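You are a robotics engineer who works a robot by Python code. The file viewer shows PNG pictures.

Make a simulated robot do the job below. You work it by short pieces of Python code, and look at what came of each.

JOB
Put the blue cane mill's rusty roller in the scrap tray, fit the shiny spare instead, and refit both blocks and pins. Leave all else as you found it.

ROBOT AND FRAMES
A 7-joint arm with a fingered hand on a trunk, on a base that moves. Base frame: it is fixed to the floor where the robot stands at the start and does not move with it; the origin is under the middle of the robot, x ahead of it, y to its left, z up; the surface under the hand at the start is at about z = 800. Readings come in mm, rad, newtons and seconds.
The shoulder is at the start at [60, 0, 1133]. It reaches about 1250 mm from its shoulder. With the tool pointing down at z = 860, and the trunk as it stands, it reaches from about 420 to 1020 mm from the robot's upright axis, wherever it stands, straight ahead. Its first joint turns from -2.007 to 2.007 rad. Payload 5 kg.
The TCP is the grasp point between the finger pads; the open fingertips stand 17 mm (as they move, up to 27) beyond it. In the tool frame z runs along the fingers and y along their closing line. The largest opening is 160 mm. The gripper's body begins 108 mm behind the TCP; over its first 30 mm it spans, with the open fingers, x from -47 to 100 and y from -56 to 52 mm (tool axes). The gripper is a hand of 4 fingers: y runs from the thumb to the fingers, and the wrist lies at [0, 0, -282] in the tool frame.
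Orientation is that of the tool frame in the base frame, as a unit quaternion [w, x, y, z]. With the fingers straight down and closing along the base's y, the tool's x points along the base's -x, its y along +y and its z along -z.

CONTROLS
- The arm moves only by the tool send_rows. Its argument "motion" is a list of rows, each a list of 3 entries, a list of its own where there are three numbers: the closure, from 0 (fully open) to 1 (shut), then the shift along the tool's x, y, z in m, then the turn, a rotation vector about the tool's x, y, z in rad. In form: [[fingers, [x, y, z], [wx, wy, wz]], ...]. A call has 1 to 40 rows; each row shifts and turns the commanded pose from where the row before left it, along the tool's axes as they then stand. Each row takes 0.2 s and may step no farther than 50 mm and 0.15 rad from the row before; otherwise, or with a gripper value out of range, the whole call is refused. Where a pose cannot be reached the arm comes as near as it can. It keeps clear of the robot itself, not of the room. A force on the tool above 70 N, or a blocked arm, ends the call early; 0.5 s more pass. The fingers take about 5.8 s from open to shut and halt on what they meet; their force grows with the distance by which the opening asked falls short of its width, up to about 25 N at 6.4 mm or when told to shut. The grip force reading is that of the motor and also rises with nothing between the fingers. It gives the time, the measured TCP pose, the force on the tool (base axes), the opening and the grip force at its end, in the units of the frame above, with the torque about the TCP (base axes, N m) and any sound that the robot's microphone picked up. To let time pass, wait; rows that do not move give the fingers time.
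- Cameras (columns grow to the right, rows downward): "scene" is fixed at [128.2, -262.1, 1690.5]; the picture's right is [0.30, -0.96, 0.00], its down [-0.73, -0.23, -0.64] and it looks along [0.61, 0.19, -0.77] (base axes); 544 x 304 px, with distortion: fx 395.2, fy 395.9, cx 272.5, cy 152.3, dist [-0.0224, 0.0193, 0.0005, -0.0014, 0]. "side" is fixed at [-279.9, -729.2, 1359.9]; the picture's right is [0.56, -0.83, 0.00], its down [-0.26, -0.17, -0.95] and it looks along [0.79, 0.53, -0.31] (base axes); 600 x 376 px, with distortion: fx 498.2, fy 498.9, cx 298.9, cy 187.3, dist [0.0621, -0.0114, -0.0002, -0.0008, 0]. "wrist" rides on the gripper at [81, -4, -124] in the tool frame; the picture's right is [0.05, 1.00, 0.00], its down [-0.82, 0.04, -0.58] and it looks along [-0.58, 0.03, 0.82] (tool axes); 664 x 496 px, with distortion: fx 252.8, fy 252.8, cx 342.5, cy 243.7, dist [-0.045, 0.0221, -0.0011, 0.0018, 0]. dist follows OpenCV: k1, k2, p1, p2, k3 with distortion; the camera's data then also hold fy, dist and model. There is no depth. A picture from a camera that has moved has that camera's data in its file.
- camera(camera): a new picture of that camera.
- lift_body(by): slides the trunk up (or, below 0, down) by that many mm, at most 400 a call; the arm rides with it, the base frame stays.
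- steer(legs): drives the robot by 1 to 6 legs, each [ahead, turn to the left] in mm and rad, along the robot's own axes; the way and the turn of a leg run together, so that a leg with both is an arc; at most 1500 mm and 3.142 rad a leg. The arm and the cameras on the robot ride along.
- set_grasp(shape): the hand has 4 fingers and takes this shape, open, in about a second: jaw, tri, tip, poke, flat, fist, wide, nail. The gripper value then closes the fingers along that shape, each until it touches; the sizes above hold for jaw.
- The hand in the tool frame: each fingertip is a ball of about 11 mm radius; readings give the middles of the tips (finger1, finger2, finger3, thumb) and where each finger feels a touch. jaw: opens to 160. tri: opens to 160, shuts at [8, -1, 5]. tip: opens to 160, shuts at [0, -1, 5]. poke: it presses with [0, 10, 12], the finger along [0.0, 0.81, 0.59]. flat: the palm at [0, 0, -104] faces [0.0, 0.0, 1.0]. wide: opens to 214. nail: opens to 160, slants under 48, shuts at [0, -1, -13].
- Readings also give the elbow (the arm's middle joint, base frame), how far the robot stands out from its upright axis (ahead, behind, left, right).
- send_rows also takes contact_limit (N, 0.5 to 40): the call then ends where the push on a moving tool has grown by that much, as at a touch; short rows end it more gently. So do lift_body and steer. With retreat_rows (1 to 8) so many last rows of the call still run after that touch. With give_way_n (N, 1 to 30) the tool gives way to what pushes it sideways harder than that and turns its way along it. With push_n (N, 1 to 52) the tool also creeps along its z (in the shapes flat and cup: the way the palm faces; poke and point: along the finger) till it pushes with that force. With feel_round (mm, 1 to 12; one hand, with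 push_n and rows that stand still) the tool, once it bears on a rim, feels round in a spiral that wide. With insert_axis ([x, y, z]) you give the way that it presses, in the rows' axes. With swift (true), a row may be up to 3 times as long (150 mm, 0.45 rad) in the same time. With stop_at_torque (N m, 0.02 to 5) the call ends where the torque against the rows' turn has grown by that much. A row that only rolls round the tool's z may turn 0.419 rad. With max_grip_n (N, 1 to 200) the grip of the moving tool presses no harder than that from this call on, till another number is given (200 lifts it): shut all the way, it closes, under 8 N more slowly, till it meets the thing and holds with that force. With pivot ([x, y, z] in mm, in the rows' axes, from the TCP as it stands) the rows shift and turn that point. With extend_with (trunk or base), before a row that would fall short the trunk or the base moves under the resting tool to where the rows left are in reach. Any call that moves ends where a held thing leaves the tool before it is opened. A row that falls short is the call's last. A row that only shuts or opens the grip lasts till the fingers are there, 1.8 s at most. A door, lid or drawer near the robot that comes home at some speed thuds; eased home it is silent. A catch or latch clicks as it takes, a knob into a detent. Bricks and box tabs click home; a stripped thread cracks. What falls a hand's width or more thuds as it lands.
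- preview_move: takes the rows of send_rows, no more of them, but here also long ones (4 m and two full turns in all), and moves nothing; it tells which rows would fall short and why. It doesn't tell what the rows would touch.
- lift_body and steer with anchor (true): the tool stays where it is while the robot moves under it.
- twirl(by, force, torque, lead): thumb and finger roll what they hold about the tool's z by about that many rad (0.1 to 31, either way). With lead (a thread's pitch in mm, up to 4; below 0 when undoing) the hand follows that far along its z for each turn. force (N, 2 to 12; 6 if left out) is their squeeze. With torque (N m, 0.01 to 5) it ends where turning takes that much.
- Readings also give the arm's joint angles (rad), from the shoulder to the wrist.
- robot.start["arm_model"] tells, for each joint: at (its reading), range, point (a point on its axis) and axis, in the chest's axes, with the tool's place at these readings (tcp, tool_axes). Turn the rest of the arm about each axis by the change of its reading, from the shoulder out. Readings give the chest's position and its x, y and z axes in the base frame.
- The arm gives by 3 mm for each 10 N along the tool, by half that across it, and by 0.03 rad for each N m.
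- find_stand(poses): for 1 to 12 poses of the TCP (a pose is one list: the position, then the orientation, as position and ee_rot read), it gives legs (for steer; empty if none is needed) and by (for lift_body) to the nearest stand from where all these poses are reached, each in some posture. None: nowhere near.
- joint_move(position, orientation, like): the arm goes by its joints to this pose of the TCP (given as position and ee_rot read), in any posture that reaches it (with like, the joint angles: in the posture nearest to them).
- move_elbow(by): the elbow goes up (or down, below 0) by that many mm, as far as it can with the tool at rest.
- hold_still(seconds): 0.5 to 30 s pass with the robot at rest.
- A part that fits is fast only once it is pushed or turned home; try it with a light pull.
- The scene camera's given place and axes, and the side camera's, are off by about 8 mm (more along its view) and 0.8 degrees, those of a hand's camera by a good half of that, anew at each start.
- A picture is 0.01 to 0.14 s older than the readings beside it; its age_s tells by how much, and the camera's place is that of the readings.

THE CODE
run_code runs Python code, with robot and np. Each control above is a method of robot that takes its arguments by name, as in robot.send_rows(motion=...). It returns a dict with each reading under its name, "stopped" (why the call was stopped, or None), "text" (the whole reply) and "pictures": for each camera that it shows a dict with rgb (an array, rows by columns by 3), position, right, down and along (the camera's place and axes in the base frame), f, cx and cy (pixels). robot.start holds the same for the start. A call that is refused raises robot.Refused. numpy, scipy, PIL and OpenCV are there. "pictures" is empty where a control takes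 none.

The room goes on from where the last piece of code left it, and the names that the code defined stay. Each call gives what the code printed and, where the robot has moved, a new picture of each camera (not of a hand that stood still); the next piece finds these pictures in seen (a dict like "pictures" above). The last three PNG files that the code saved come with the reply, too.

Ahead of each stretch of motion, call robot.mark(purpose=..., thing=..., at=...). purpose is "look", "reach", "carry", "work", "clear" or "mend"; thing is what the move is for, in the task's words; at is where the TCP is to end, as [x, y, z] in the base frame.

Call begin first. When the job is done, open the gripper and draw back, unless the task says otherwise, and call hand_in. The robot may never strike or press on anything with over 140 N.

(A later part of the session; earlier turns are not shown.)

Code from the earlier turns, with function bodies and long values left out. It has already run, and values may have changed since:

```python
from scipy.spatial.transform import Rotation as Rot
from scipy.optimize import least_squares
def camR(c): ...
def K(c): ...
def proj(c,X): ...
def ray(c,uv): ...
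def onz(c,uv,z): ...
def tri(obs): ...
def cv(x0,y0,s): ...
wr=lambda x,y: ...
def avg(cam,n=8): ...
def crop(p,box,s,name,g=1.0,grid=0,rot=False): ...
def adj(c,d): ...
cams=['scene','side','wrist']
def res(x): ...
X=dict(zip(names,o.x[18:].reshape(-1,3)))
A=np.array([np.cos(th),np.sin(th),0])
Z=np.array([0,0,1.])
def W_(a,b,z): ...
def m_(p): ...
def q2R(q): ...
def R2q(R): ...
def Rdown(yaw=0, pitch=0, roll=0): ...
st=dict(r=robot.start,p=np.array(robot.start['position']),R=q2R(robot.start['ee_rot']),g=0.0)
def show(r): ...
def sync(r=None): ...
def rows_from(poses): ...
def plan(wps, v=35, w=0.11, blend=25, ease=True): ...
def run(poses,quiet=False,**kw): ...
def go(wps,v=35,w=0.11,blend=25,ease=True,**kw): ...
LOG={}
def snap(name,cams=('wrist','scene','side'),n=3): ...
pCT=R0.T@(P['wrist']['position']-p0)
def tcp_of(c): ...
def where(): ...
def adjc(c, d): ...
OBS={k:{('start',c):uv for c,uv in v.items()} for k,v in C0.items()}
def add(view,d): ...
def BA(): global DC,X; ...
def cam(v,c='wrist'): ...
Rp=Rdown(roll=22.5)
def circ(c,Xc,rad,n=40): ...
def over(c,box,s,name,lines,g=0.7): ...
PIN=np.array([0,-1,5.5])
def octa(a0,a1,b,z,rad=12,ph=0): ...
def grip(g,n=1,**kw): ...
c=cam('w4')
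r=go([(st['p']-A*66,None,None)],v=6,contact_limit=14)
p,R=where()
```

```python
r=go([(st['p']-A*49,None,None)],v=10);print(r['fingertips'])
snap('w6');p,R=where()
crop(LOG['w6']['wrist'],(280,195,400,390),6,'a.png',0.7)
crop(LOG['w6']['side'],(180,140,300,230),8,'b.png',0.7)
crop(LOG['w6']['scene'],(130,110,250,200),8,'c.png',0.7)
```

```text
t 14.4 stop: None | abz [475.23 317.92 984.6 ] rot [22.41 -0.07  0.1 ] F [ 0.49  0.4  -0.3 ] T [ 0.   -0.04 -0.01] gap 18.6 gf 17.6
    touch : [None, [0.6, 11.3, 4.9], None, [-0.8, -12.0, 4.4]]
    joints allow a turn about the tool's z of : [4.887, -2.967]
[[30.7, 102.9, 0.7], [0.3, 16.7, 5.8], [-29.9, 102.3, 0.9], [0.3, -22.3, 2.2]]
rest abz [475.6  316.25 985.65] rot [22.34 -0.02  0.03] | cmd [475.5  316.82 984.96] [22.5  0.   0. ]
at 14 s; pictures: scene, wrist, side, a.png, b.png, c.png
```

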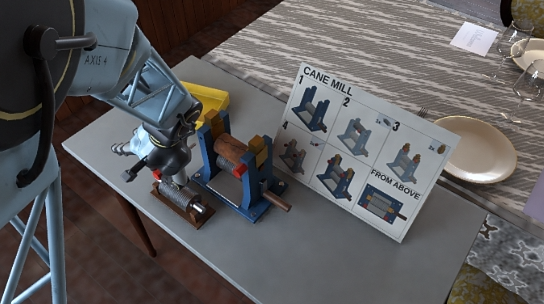

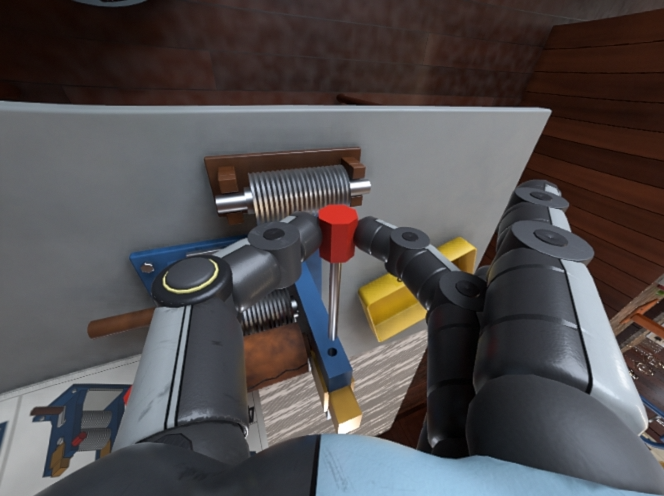

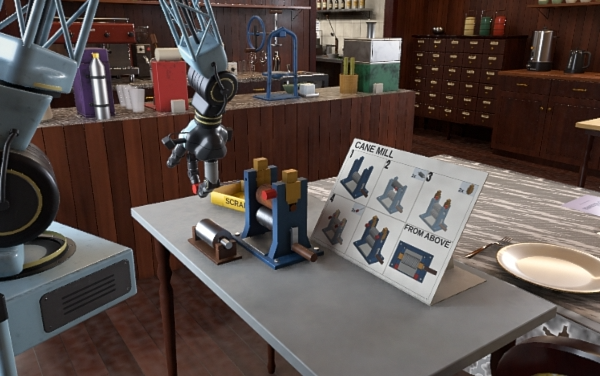

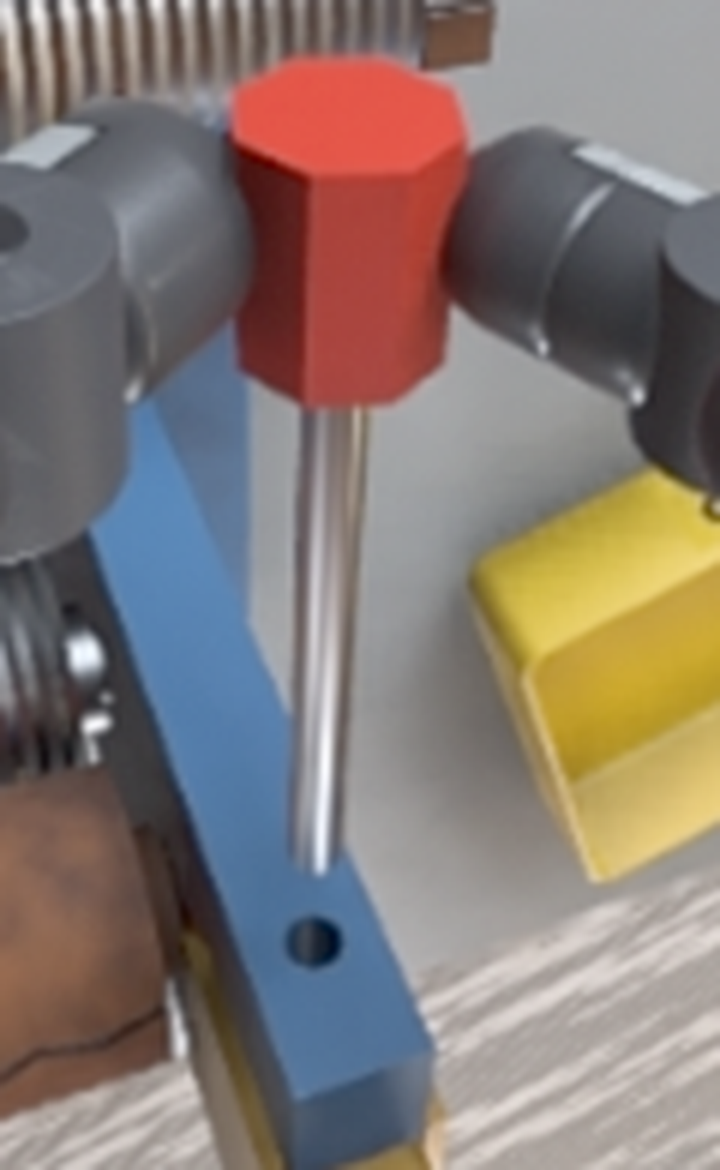

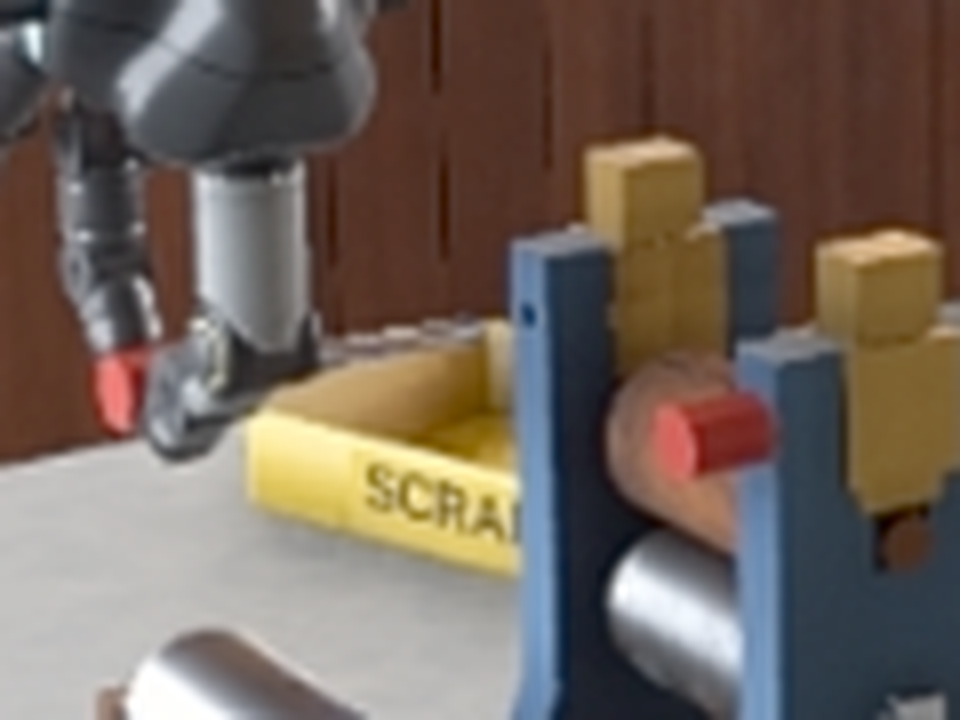

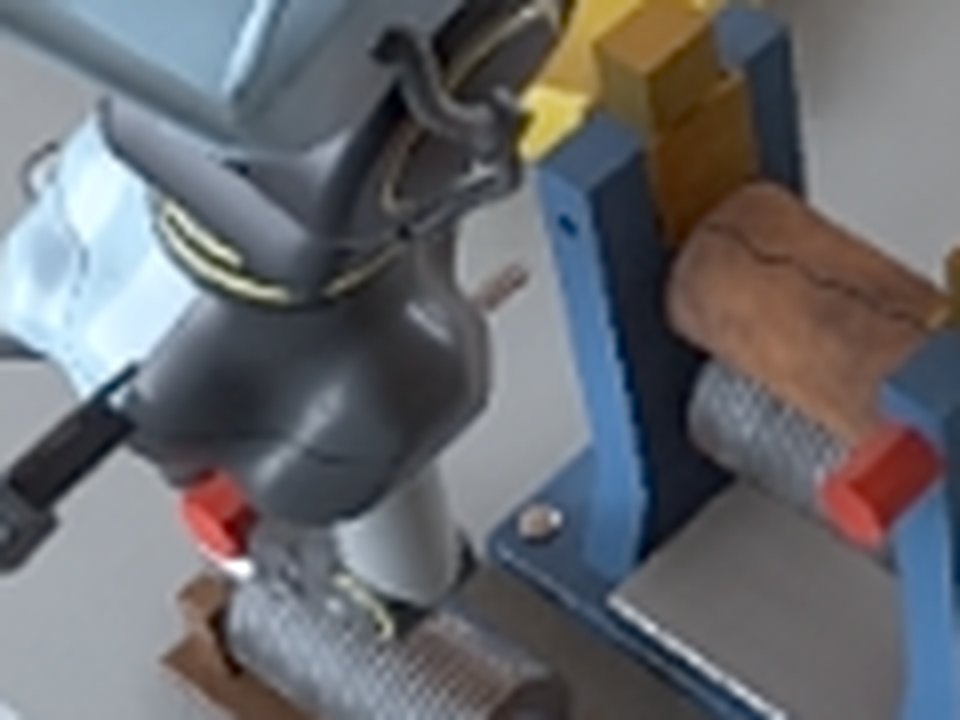

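```python
a_=cv(280,195,6);b_=cv(180,140,8);c_=cv(130,110,8)
add(('w6','wrist'),dict(holeL=a_(314,942),postLF_FR=a_(296,1101),postLF_FL=a_(433,1056)))
add(('w6','side'),dict(holeL=b_(528,315)));add(('w6','scene'),dict(holeL=c_(568,224)))
print('hole',m_(tri([(cam('w6',c),OBS['holeL'][('w6',c)]) for c in cams])[0]))
def onplane(c,uv,n,d):
    r_=ray(c,uv);return c['position']+r_*(d-c['position']@n)/(r_@n)
c=cam('w6')
h=onplane(c,a_(314,942),A,606.7);print('hole',m_(h),np.linalg.norm(onplane(c,a_(287,942),A,606.7)-onplane(c,a_(342,942),A,606.7)), m_(onplane(c,a_(296,1101),A,606.7)),m_(onplane(c,a_(433,1056),A,606.7)))
n=Rp[:,2]
print('tip',m_(onplane(c,a_(315,878),n,h@n)),np.linalg.norm(onplane(c,a_(290,830),n,h@n)-onplane(c,a_(344,833),n,h@n)),m_(onz(cam('w6','scene'),c_(526,269),980.4)),m_(onz(cam('w6','scene'),c_(568,224),980.4)))
Rlay=Rdown(pitch=4,roll=1.5)
robot.mark(purpose='carry',thing='left pin',at=list(W_(500,490,821)))
r=go([(W_(490,475,945),Rdown(pitch=3,roll=6),None),(W_(500,490,828)-Rlay@PIN,Rlay,None)],v=26,blend=60)
r=go([(st['p']-Z*22,None,None)],v=2,ease=False,contact_limit=2);print(r['fingertips'])
snap('w7');where()
crop(LOG['w7']['wrist'],(260,180,420,370),5,'a.png',0.7)
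```

```text
hole [606.07 318.6  979.53]
hole [606.7  318.63 979.01] 8.431463908711018 [ 606.7   307.66 1001.04] [ 606.7   328.4  1001.91]
tip [589.95 318.35 978.9 ] 7.695334461497512 [585.92 316.61 980.4 ] [606.49 319.27 980.4 ]
t 17.4 stop: None | abz [499.69 490.56 833.8 ] rot [1.27 3.85 0.13] F [ 0.46 -0.36  0.1 ] T [ 0.02  0.01 -0.01] gap 18.6 gf 17.6
    touch : [None, [0.1, 10.1, 5.2], None, [0.0, -11.9, 5.1]]
    joints allow a turn about the tool's z of : [4.712, -3.142]
t 19.7 stop: stopped in row 9: the force on the tool changed by as much as was asked; the commanded pose now lies on the row's line, as far along as the tool got | abz [500.86 490.58 820.1 ] rot [1.4  3.76 0.13] F [0.3  0.33 1.  ] T [ 0.01 -0.03 -0.03] gap 18.8 gf 17.5
    touch : [None, [-0.4, 9.7, 4.7], None, [-0.4, -12.3, 3.3]]
    joints allow a turn about the tool's z of : [4.712, -3.142]
    stopped in row 9 : the force on the tool changed by as much as was asked; the commanded pose now lies on the row's line, as far along as the tool got
[[30.7, 102.9, 0.7], [0.3, 16.7, 5.8], [-29.9, 102.3, 0.9], [0.3, -22.3, 2.2]]
rest abz [499.03 491.   821.02] rot [ 1.27  3.76 -0.18] | cmd [500.86 490.58 820.1 ] [1.4  3.76 0.13]
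at 20 s; pictures: scene, wrist, side, a.png
```

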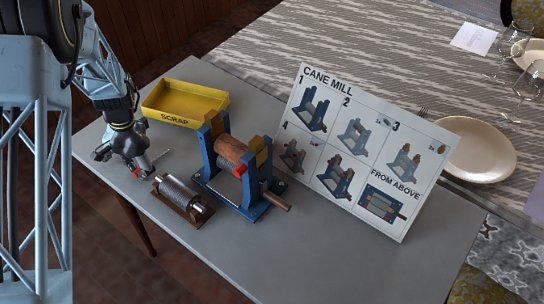

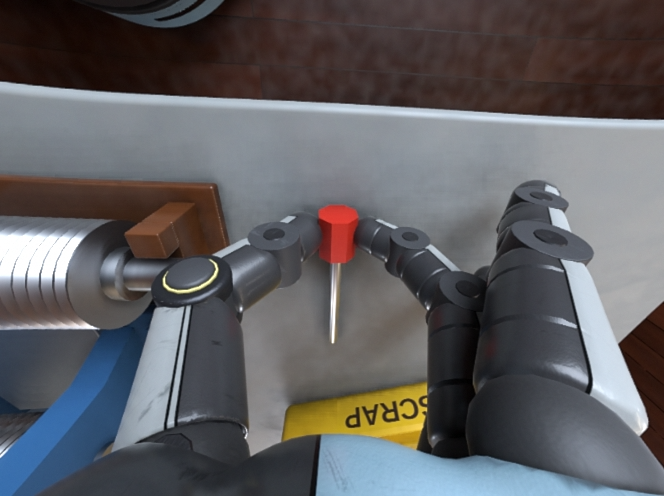

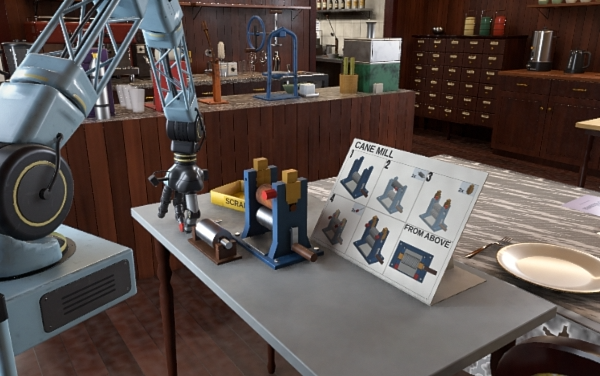

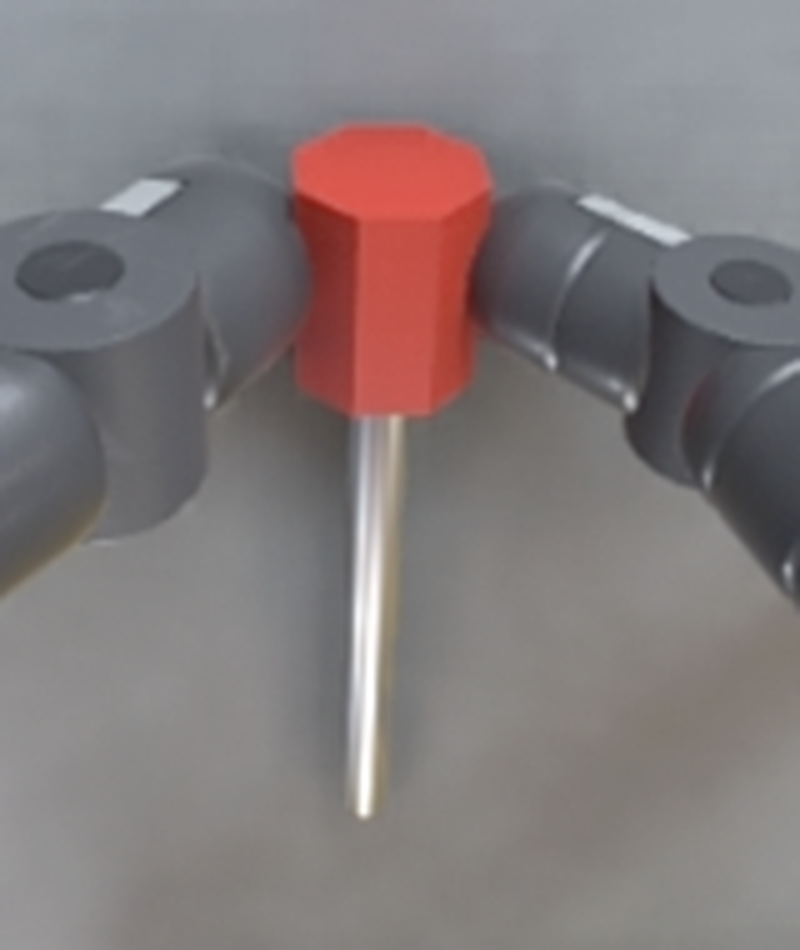

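```python
import re
def run(poses,quiet=False,**kw):
    for i in range(0,len(poses),40):
        ch=poses[i:i+40];prev=[(st['p'],st['R'],st['g'])]+ch
        r=robot.send_rows(motion=rows_from(ch),**kw)
        st.update(r=r,p=ch[-1][0],R=ch[-1][1],g=ch[-1][2])
        m=re.search(r'stopped in row (\d+)',r['stopped'] or '')
        if m and "row's line" in r['stopped']:
            k=int(m.group(1));p0,p1=prev[k-1][0],prev[k][0];d=p1-p0;d=d/max(np.linalg.norm(d),1e-9)
            st.update(p=p0+d*((np.array(r['position'])-p0)@d),R=prev[k][1],g=prev[k][2])
        elif r['stopped'] or 'push_n' in kw or 'give_way_n' in kw: sync(r)
        if r['stopped']: break
    if not quiet: show(r)
    return r
def show(r):
    R=q2R(r['ee_rot'])
    print('t',r['clock'],'stop:',r['stopped'],'\n  abz',m_(r['position']),'cmd',m_(st['p']),'rot',np.degrees(m_(Rot.from_matrix(R@Rdown().T).as_rotvec())),'F',m_(r['contact_force']),'T',m_(r['ft_torque']),'gap',r['finger_gap'],'gf',r['grip_force'])
    for k in r:
        if k not in robot.start and not k.startswith(('joints allow','stopped in')): print('   ',k,':',m_(r[k]) if k=='mean force' else r[k])
q=m_(W_(500,490,828)-Rlay@PIN);st.update(p=W_(q[0],q[1],820.0),R=Rlay);pinL_lay=st['p'].copy()
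robot.mark(purpose='clear',thing='left pin',at=list(st['p']+Z*60))
r=run([(st['p'],Rlay,0.86),(st['p']+Z*.5,Rlay,0.83),(st['p']+Z*1,Rlay,0.80)]);print(r['fingertips'])
snap('w8',('wrist',))
Rb=Rdown(roll=3)
robot.mark(purpose='reach',thing='left block',at=list(W_(651,317.7,1021)))
r=go([(W_(505,485,950),None,0.75),(W_(600,370,1085),Rb,0.72),(W_(650.5,317.7,1052)-Rb@PIN,Rb,0.72)],v=34,blend=60);print(r['fingertips'])
snap('w9');where()
crop(LOG['w8']['wrist'],(260,180,420,370),5,'a.png',0.7)
crop(LOG['w9']['wrist'],(270,110,420,290),6,'b.png',0.7)
```

```text
t 21.4 stop: None 
  abz [500.29 490.68 820.4 ] cmd [500.38 490.86 821.  ] rot [1.4  3.76 0.13] F [-0.42 -0.59  0.2 ] T [ 0.01 -0.03 -0.02] gap 33.2 gf 0.0
[[30.3, 117.8, -8.1], [-0.8, 25.8, 7.1], [-30.3, 117.6, -7.6], [0.2, -29.8, 3.9]]
t 24.6 stop: None 
  abz [ 650.74  321.13 1056.  ] cmd [ 650.5   318.41 1057.54] rot [ 3.1   0.23 -0.09] F [-0.73 -0.6   0.9 ] T [-0.    0.03  0.  ] gap 42.7 gf 0.1
[[30.0, 124.3, -14.6], [0.3, 32.5, 7.0], [-30.3, 123.9, -15.6], [-0.2, -35.7, 4.1]]
rest abz [ 649.83  319.82 1056.72] rot [ 3.06  0.29 -0.15] | cmd [ 650.5   318.41 1057.54] [ 3. -0.  0.]
at 25 s; pictures: scene, wrist, side, a.png, b.png
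```

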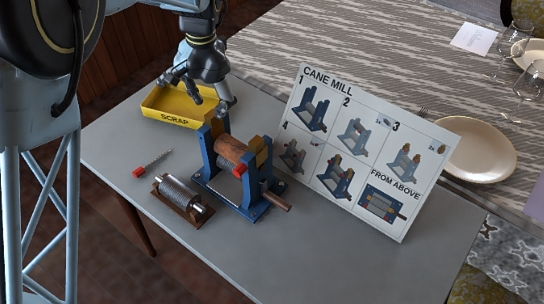

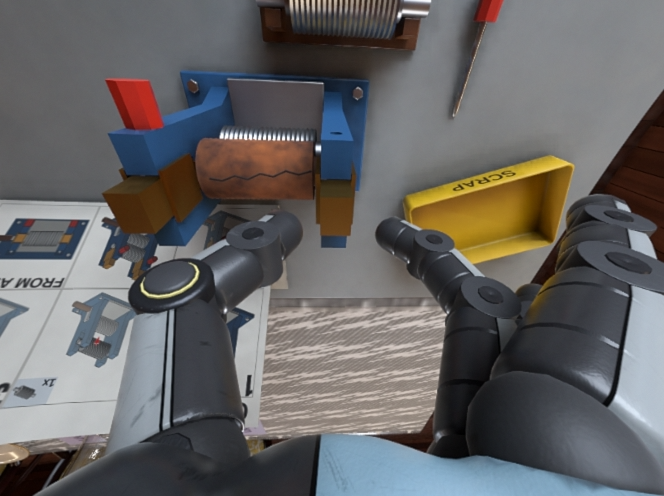

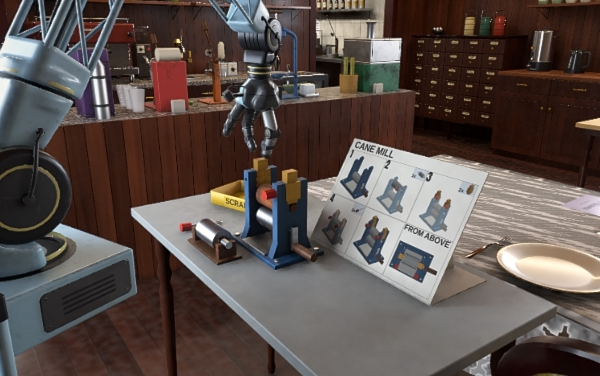

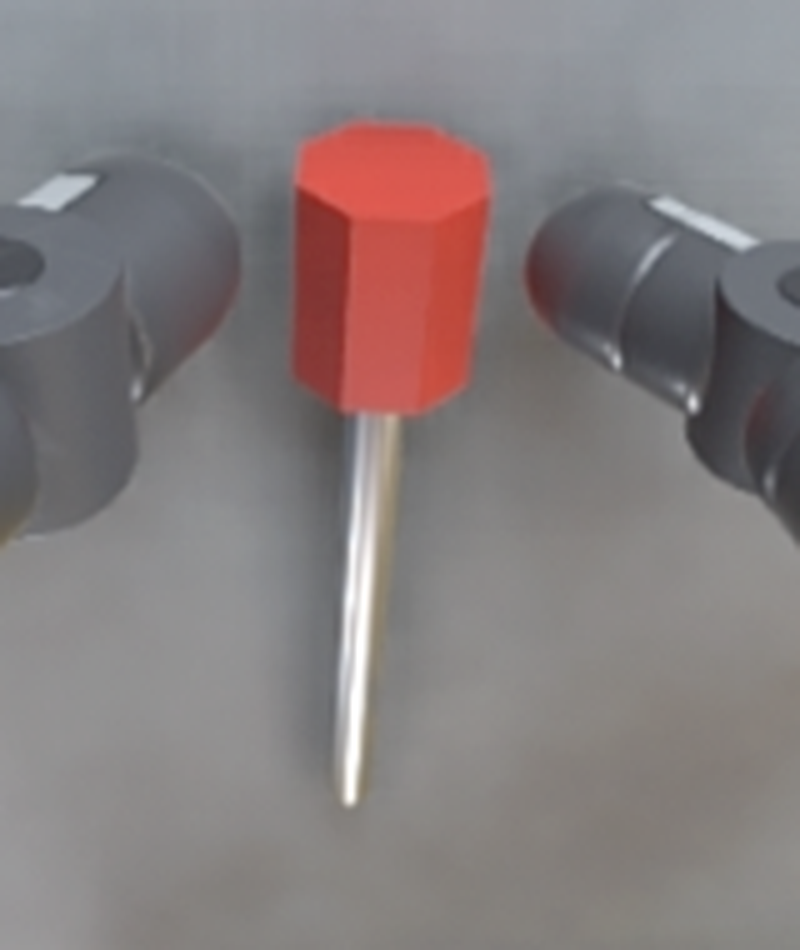

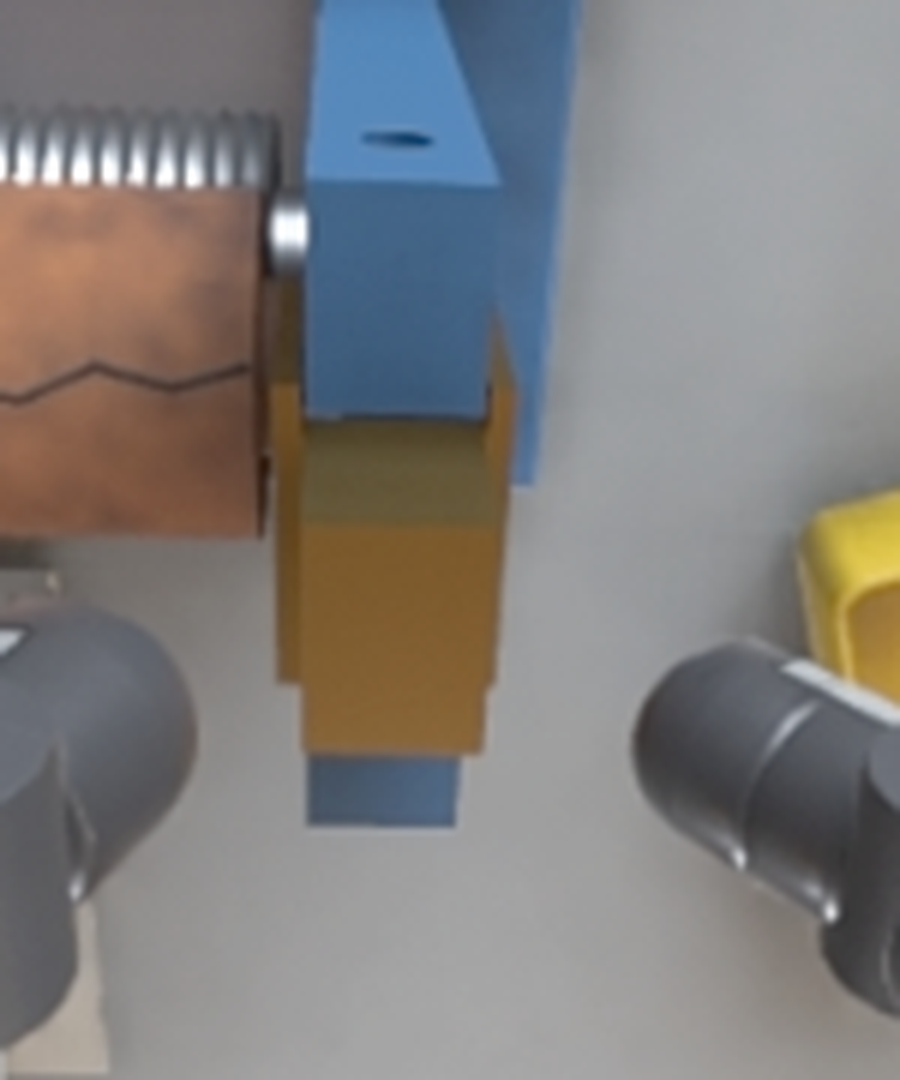

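```python
b_=cv(270,110,6)
add(('w9','wrist'),dict(holeL=b_(397,139),postLF_FR=b_(307,180),postLF_FL=b_(501,185),postLF_BR=b_(306,415),postLF_BL=b_(486,417),knobL_FR=b_(301,523),knobL_FL=b_(500,525),knobL_BR=b_(303,755),knobL_BL=b_(484,755),postLB_BR=b_(306,826),postLB_BL=b_(456,826),
 flL_FR=b_(271,383),flL_BR=b_(277,686),flL_FL=b_(517,389)))
a_=cv(250,160,6)
add(('w2','wrist'),dict(postLF_BR=a_(508,576),postLF_BL=a_(652,552),flL_FR=a_(478,563),flL_FL=a_(683,527)))
add(('w3','wrist'),dict(postLF_FR=a_(497,710),postLF_FL=a_(701,659),postLF_BR=a_(493,896),postLF_BL=a_(677,848),flL_FR=a_(451,883),flL_FL=a_(711,819),pinL=a_(530,322)))
a_=cv(260,190,5)
add(('w5','wrist'),dict(postLF_FR=a_(352,776),postLF_FL=a_(487,733),postLF_BR=a_(352,869),postLF_BL=a_(474,829),boltFL=a_(264,85),baseFL=a_(309,22),chuteL=a_(97,76)))
def BA(pr=True):
    global DC,X,DV
    names=[k for k in OBS if len(OBS[k])>1]
    X0=np.array([tri([(LOG[v][c],uv) for (v,c),uv in OBS[k].items()])[0] for k in names])
    views=sorted({v for k in names for v in OBS[k]});wv=[v for v in views if v[1]=='wrist'];n=18+6*len(wv)
    idx={v:[i for i,k in enumerate(names) if v in OBS[k]] for v in views}
    uvs={v:np.array([OBS[names[i]][v] for i in idx[v]]) for v in views}
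    def res(x):
        Xs=x[n:].reshape(-1,3);r=[];dv=x[18:n].reshape(-1,6)
        for v in views:
            i=cams.index(v[1]);d=x[6*i:6*i+6]+(dv[wv.index(v)] if v in wv else 0)
            r.append(((proj(adjc(LOG[v[0]][v[1]],d),Xs[idx[v]])-uvs[v])/.3).ravel())
        for i,s in enumerate([1,1,.55]): r+=[x[6*i:6*i+3]/(6*s),x[6*i+3:6*i+6]/(0.01*s)]
        r.append((dv/[.8,.8,.8,.002,.002,.002]).ravel())
        return np.concatenate(r)
    o=least_squares(res,np.r_[np.zeros(n),X0.ravel()],x_scale='jac',loss='soft_l1',f_scale=2)
    print(o.cost,len(o.fun)-len(o.x),o.x[:18].reshape(3,6)*[1,1,1,57.3,57.3,57.3])
    DC=dict(zip(cams,o.x[:18].reshape(3,6)));X=dict(zip(names,o.x[n:].reshape(-1,3)));DV=dict(zip(wv,o.x[18:n].reshape(-1,6)))
    if pr:
        for k in names: print(k,m_(X[k]),len(OBS[k]))
    for v in wv:
        p,R=tcp_of(adjc(LOG[v[0]]['wrist'],DV[v]));print(v[0],m_(p),m_(LOG[v[0]]['r']['position']))
def cam(v,c='wrist'): return adjc(LOG[v][c],DC[c]+DV.get((v,c),0))
BA()
```

```text
67.9100533458645 164 [[11.22  1.93 -9.56 -0.49 -0.06  0.47]
 [ 2.41  2.22  8.33  0.36  0.3   0.16]
 [ 3.07 -2.19 -0.75 -0.2   0.13  0.22]]
boltFR [592.32 152.5  818.97] 5
boltBR [712.37 152.13 818.78] 3
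boltFL [591.45 351.41 821.  ] 5
baseFR [579.55 138.88 812.02] 5
crank [651.5   82.45 838.34] 4
standFR [477.14 240.   809.53] 5
standBR [544.75 240.26 809.63] 5
cardBR [ 757.05 -182.12  805.02] 3
cardTR [ 906.02 -181.07 1064.82] 3
spareR [512.47 245.84 844.61] 3
pinR [579.23 182.12 979.6 ] 3
pinL [579.33 319.37 980.3 ] 5
knobL_FR [ 637.9   308.72 1027.19] 4
knobL_FL [ 637.08  329.94 1028.78] 4
knobL_BR [ 667.64  309.02 1027.31] 4
postLF_FR [ 608.35  308.85 1001.36] 8
postLF_FL [ 607.82  330.31 1002.19] 8
postLB_BR [ 697.11  309.08 1001.53] 4
postRF_FR [ 608.13  171.28 1001.04] 3
postRF_FL [ 607.66  192.88 1001.94] 3
knobR_FL [ 636.99  192.61 1027.7 ] 3
axleR [653.48 169.82 935.91] 3
chuteR [582.72 195.66 820.66] 4
chuteL [582.5  309.28 820.92] 4
baseFL [579.1  365.73 812.86] 4
st1 [486.17 251.27 845.48] 2
st2 [486.15 266.17 849.85] 2
st3 [535.59 250.98 851.46] 2
st4 [535.03 266.4  852.08] 2
footRR [592.36 172.48 815.02] 3
footLL [592.43 330.97 815.38] 2
holeL [607.93 319.91 979.65] 4
postLF_BR [ 635.49  309.25 1001.27] 4
postLF_BL [ 635.18  330.64 1002.14] 4
flL_FR [ 631.78  304.67 1001.27] 3
flL_FL [ 631.09  334.11 1003.08] 3
start [ 635.98   39.86 1088.45] [ 635.63   40.16 1087.6 ]
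w1 [ 582.56  191.71 1084.47] [ 583.72  194.08 1084.  ]
w2 [ 590.22  295.28 1038.  ] [ 590.88  295.69 1037.9 ]
w3 [591.35 317.1  986.48] [592.03 318.09 984.7 ]
w5 [523.93 316.81 986.84] [524.38 318.8  985.4 ]
w6 [475.38 316.93 985.91] [475.23 317.92 984.6 ]
w9 [ 650.09  319.43 1055.54] [ 650.74  321.13 1056.  ]
at 25 s; pictures: none, as the robot has not moved
```

```python
pCT=pCT-np.array([-0.4,1.1,0.8])
st['p']=W_(650.5,320.4,1055.5)
r=go([(W_(652.6,319.4,1016)-Rb@PIN,Rb,0.80)],v=12)
r=grip(1.0,3,max_grip_n=16)
blockL_home=st['p'].copy()
snap('w10');where()
crop(LOG['w10']['wrist'],(270,130,420,310),6,'b.png',0.7)
```

```text
t 26.0 stop: None 
  abz [ 653.32  319.98 1023.  ] cmd [ 652.6   320.11 1021.54] rot [ 3.01  0.09 -0.09] F [-0.66  0.6   0.8 ] T [ 0.01 -0.06  0.01] gap 30.8 gf 0.1
t 27.9 stop: None 
  abz [ 653.4   320.33 1022.5 ] cmd [ 652.6   320.11 1021.54] rot [ 3.24  0.13 -0.09] F [-0.12  0.6  -0.3 ] T [ 0.01 -0.03 -0.02] gap 18.0 gf 16.0
    mean force : [0.27 0.37 0.07]
    touch : [None, [0.5, 10.4, 5.6], None, [-0.5, -11.3, 4.0]]
[[30.5, 106.0, 1.0], [0.3, 18.4, 7.0], [-30.4, 106.4, 0.3], [0.4, -21.4, 4.1]]
rest abz [ 652.33  319.94 1022.  ] rot [ 3.01  0.19 -0.32] | cmd [ 652.6   320.11 1021.54] [ 3. -0.  0.]
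at 28 s; pictures: scene, wrist, side, b.png
```

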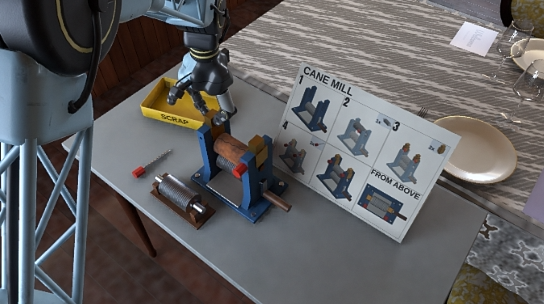

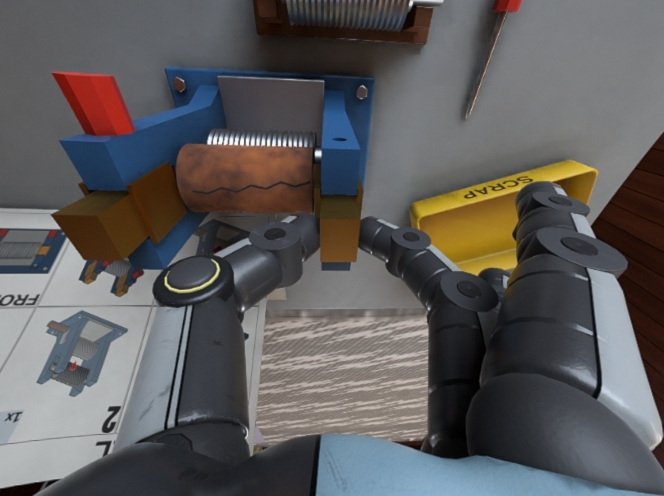

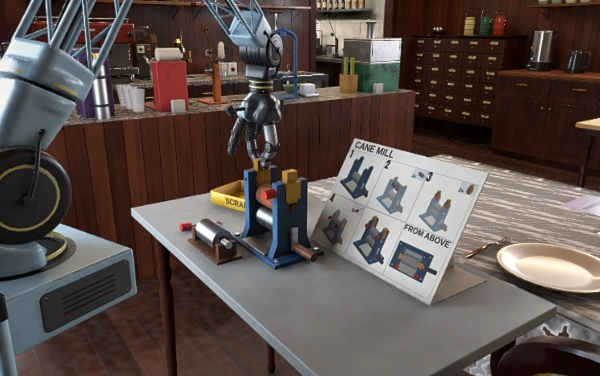

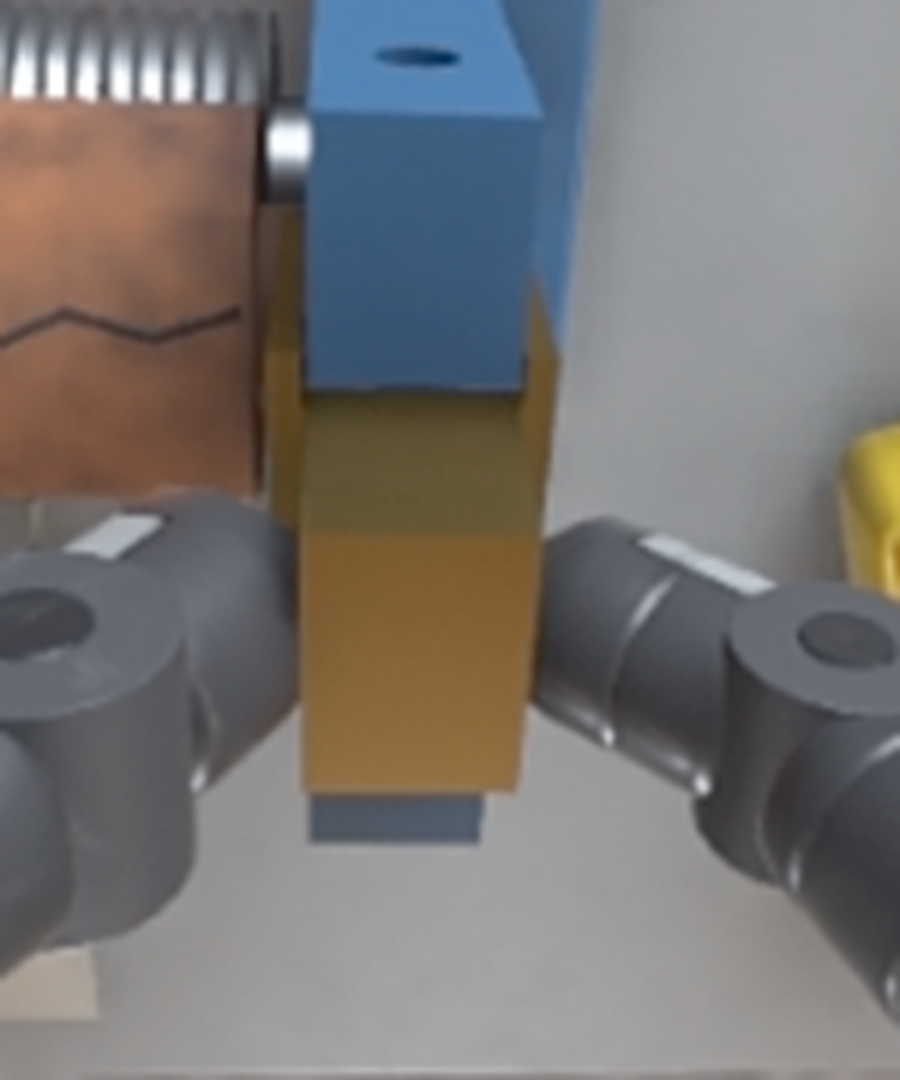

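```python
robot.mark(purpose='carry',thing='left block',at=list(W_(640,440,880)))
r=go([(st['p']+Z*70,None,None)],v=8,contact_limit=12);print(r['fingertips'])
snap('w11');where()
crop(LOG['w11']['wrist'],(290,120,390,280),7,'a.png',0.6)
crop(LOG['w11']['side'],(220,110,320,210),9,'b.png',0.7)
```

```text
t 31.4 stop: None 
  abz [ 652.93  318.22 1092.9 ] cmd [ 652.6   320.11 1091.54] rot [2.99 0.2  0.02] F [ 0.59 -0.42 -4.7 ] T [0.   0.02 0.  ] gap 18.0 gf 15.9
    touch : [None, [-0.1, 9.9, 5.0], None, [0.1, -11.9, 4.1]]
[[30.5, 96.3, 3.1], [0.3, 18.4, 7.0], [-30.0, 97.5, 4.0], [0.4, -21.4, 4.1]]
rest abz [ 652.95  320.23 1094.19] rot [ 2.92  0.18 -0.21] | cmd [ 652.6   320.11 1091.54] [ 3. -0.  0.]
at 31 s; pictures: scene, wrist, side, a.png, b.png
```

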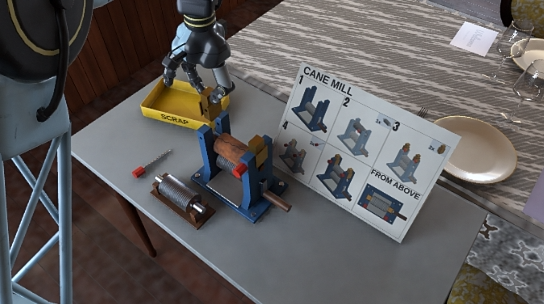

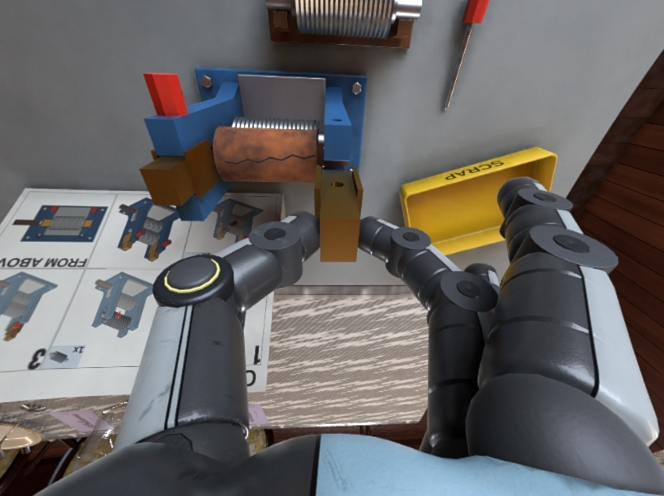

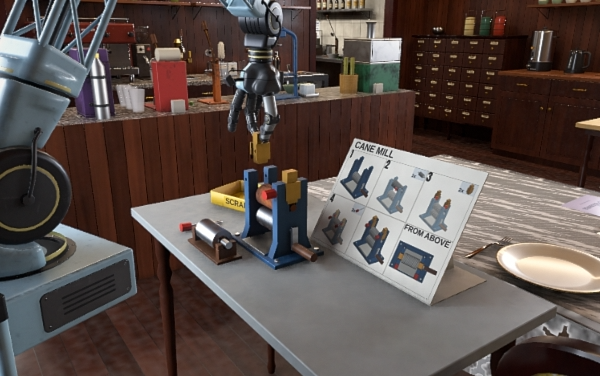

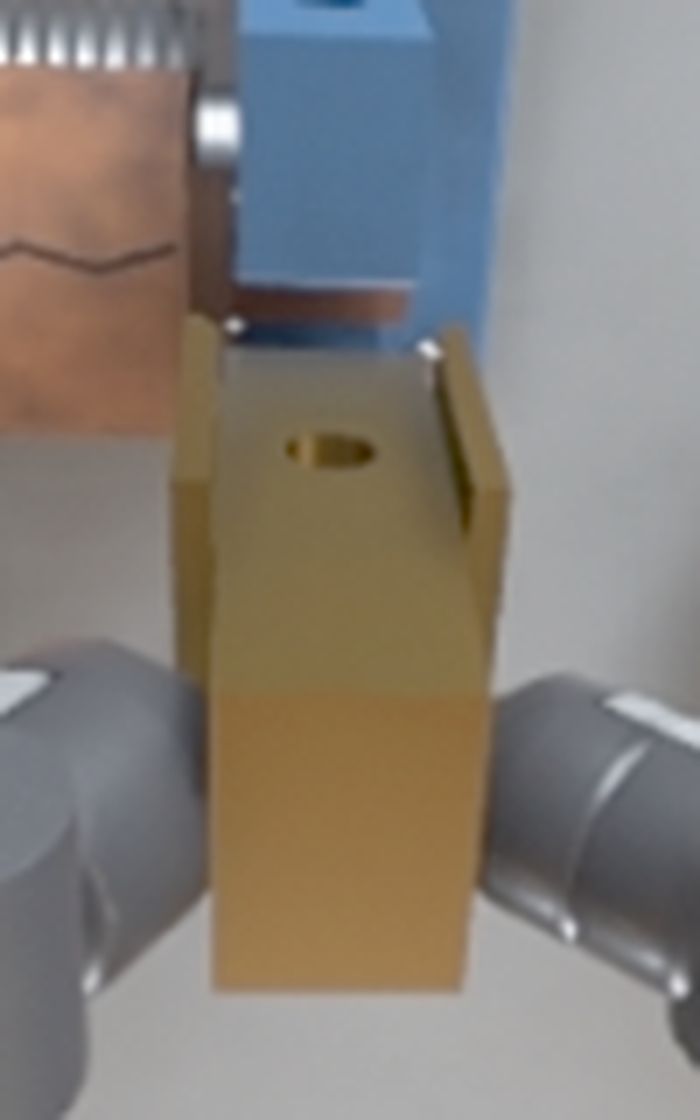

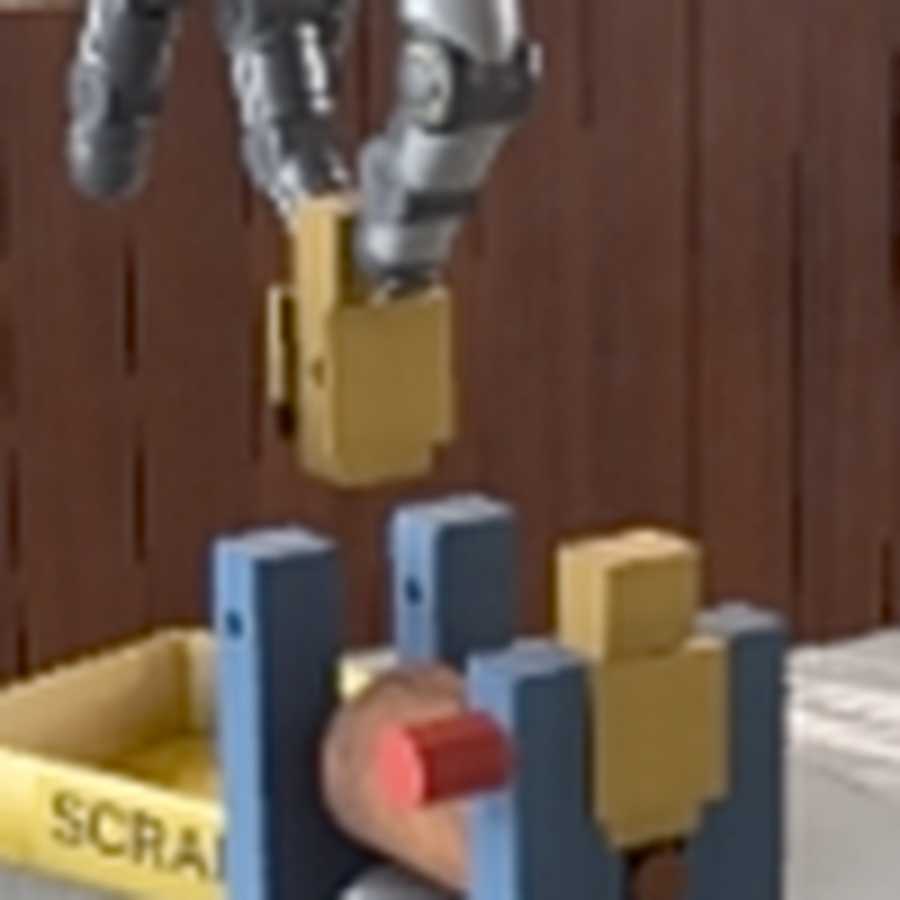

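```python
robot.mark(purpose='carry',thing='left block',at=list(W_(632,440,879)))
r=go([(W_(634,440,1098),None,None),(W_(632,440,890),None,None)],v=26,blend=50)
r=go([(st['p']-Z*20,None,None)],v=2,ease=False,contact_limit=4.5);print(r['fingertips'])
blockL_lay=st['p'].copy()
snap('w12');where()
crop(LOG['w12']['wrist'],(290,120,390,280),7,'a.png',0.6)
```

```text
t 35.2 stop: None 
  abz [631.99 437.22 892.  ] cmd [632. 440. 890.] rot [2.99 0.2  0.02] F [ 0.19  0.07 -5.  ] T [-0.02  0.    0.03] gap 17.4 gf 16.0
    touch : [None, [-0.8, 9.4, 6.3], None, [0.5, -11.4, 3.7]]
t 38.0 stop: stopped in row 10: the force on the tool changed by as much as was asked; the commanded pose now lies on the row's line, as far along as the tool got 
  abz [632.3 436.7 877. ] cmd [632. 440. 877.] rot [2.99 0.2  0.02] F [ 0.15  0.17 -3.  ] T [ 0.01  0.01 -0.02] gap 17.8 gf 15.9
    touch : [None, [-0.3, 10.9, 5.5], None, [0.1, -11.3, 4.6]]
[[30.0, 94.3, 4.0], [0.3, 18.4, 7.0], [-29.9, 94.6, 4.0], [0.4, -21.4, 4.1]]
rest abz [632.06 438.05 876.85] rot [ 3.01  0.3  -0.29] | cmd [632. 440. 877.] [ 3. -0.  0.]
at 38 s; pictures: scene, wrist, side, a.png
```

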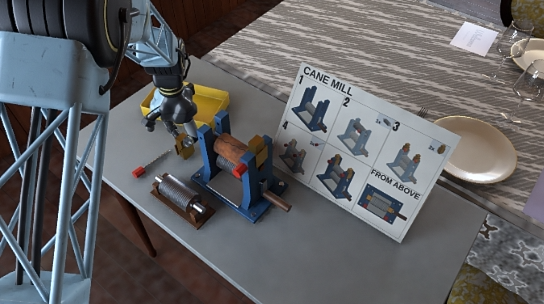

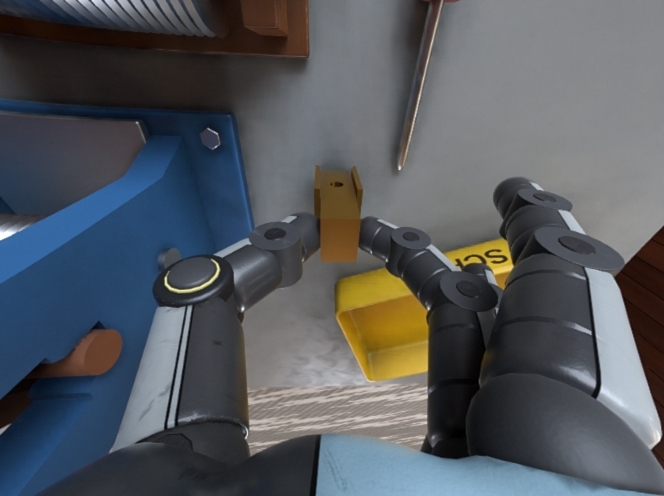

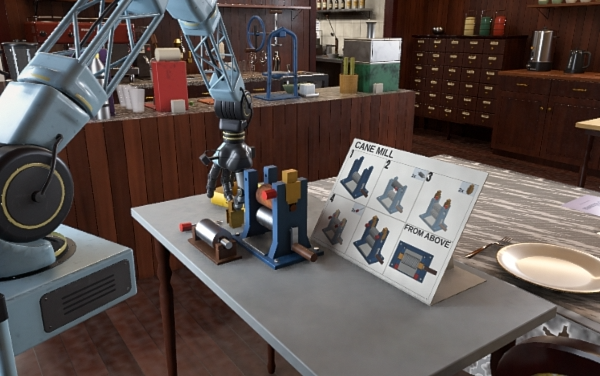

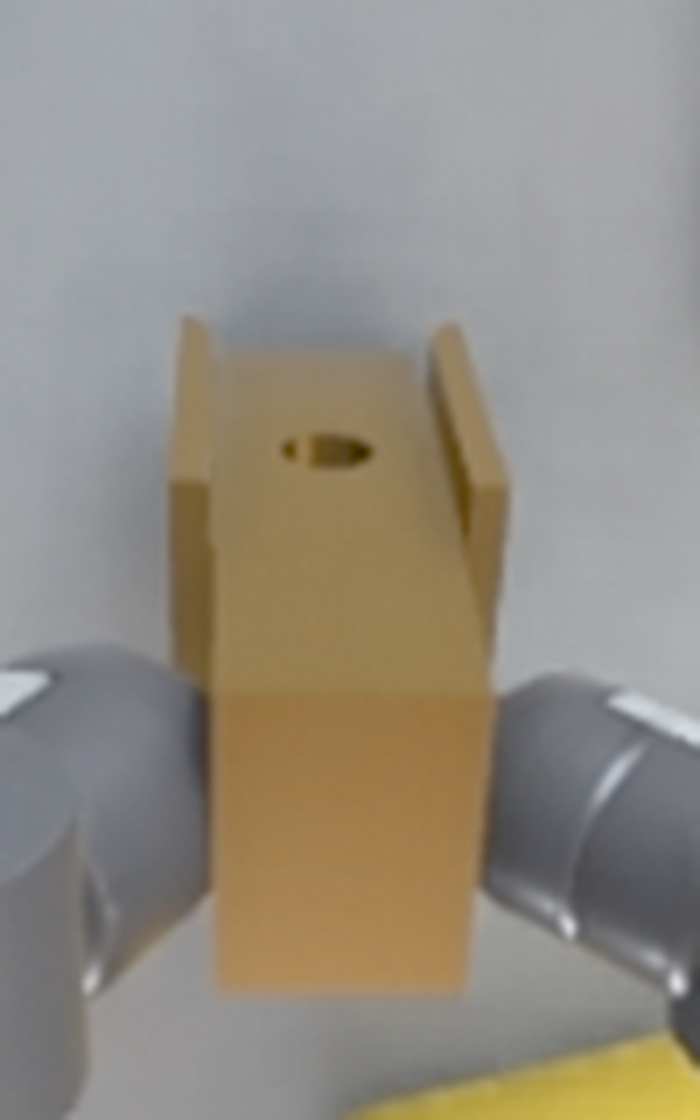

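```python
def resync(w=(1,1,1)):
    # blend the commanded pose with the two noisy readings (free air only)
    p,R=tcp_of(robot.camera(camera='wrist')['pictures']['wrist'])
    st['p']=(w[0]*st['p']+w[1]*p+w[2]*np.array(st['r']['position']))/sum(w);print('est',m_(st['p']))
st['p']=W_(632,437.8,877);blockL_lay=st['p'].copy()
robot.mark(purpose='clear',thing='left block',at=list(st['p']+Z*60))
r=run([(st['p'],Rb,0.86),(st['p'],Rb,0.82),(st['p'],Rb,0.78)])
snap('w13',('wrist',))
Rp=Rdown(roll=25)
robot.mark(purpose='reach',thing='right pin',at=list(W_(592,182.1,979.6)-Rp@PIN))
r=go([(W_(628,437,1075),None,0.72),(W_(596,220,1085),Rdown(roll=20),0.70),(W_(592,182.1,979.6)-Rp@PIN-Rp[:,2]*45,Rp,0.70)],v=34,blend=60)
snap('w14');where()
c=cam('w14')
over(c,(270,140,420,320),6,'a.png',octa(579.3,607.5,182.1,979.6))
crop(LOG['w13']['wrist'],(290,120,390,280),7,'b.png',0.6)
```

```text
t 39.8 stop: None 
  abz [632.09 436.41 876.7 ] cmd [632.  437.8 877. ] rot [ 3.1   0.23 -0.2 ] F [-0.25 -0.74  0.  ] T [ 0.01  0.   -0.01] gap 36.0 gf 0.0
    mean force : [ 0.12 -0.09 -0.16]
t 44.4 stop: None 
  abz [ 592.62  161.4  1024.4 ] cmd [ 592.    161.66 1025.79] rot [24.82 -0.21  0.24] F [ 0.2   1.15 -0.6 ] T [ 0.02  0.01 -0.03] gap 47.6 gf 0.1
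rest abz [ 593.26  160.73 1024.02] rot [24.8  -0.1   0.07] | cmd [ 592.    161.66 1025.79] [25. -0.  0.]
at 44 s; pictures: scene, wrist, side, a.png, b.png
```

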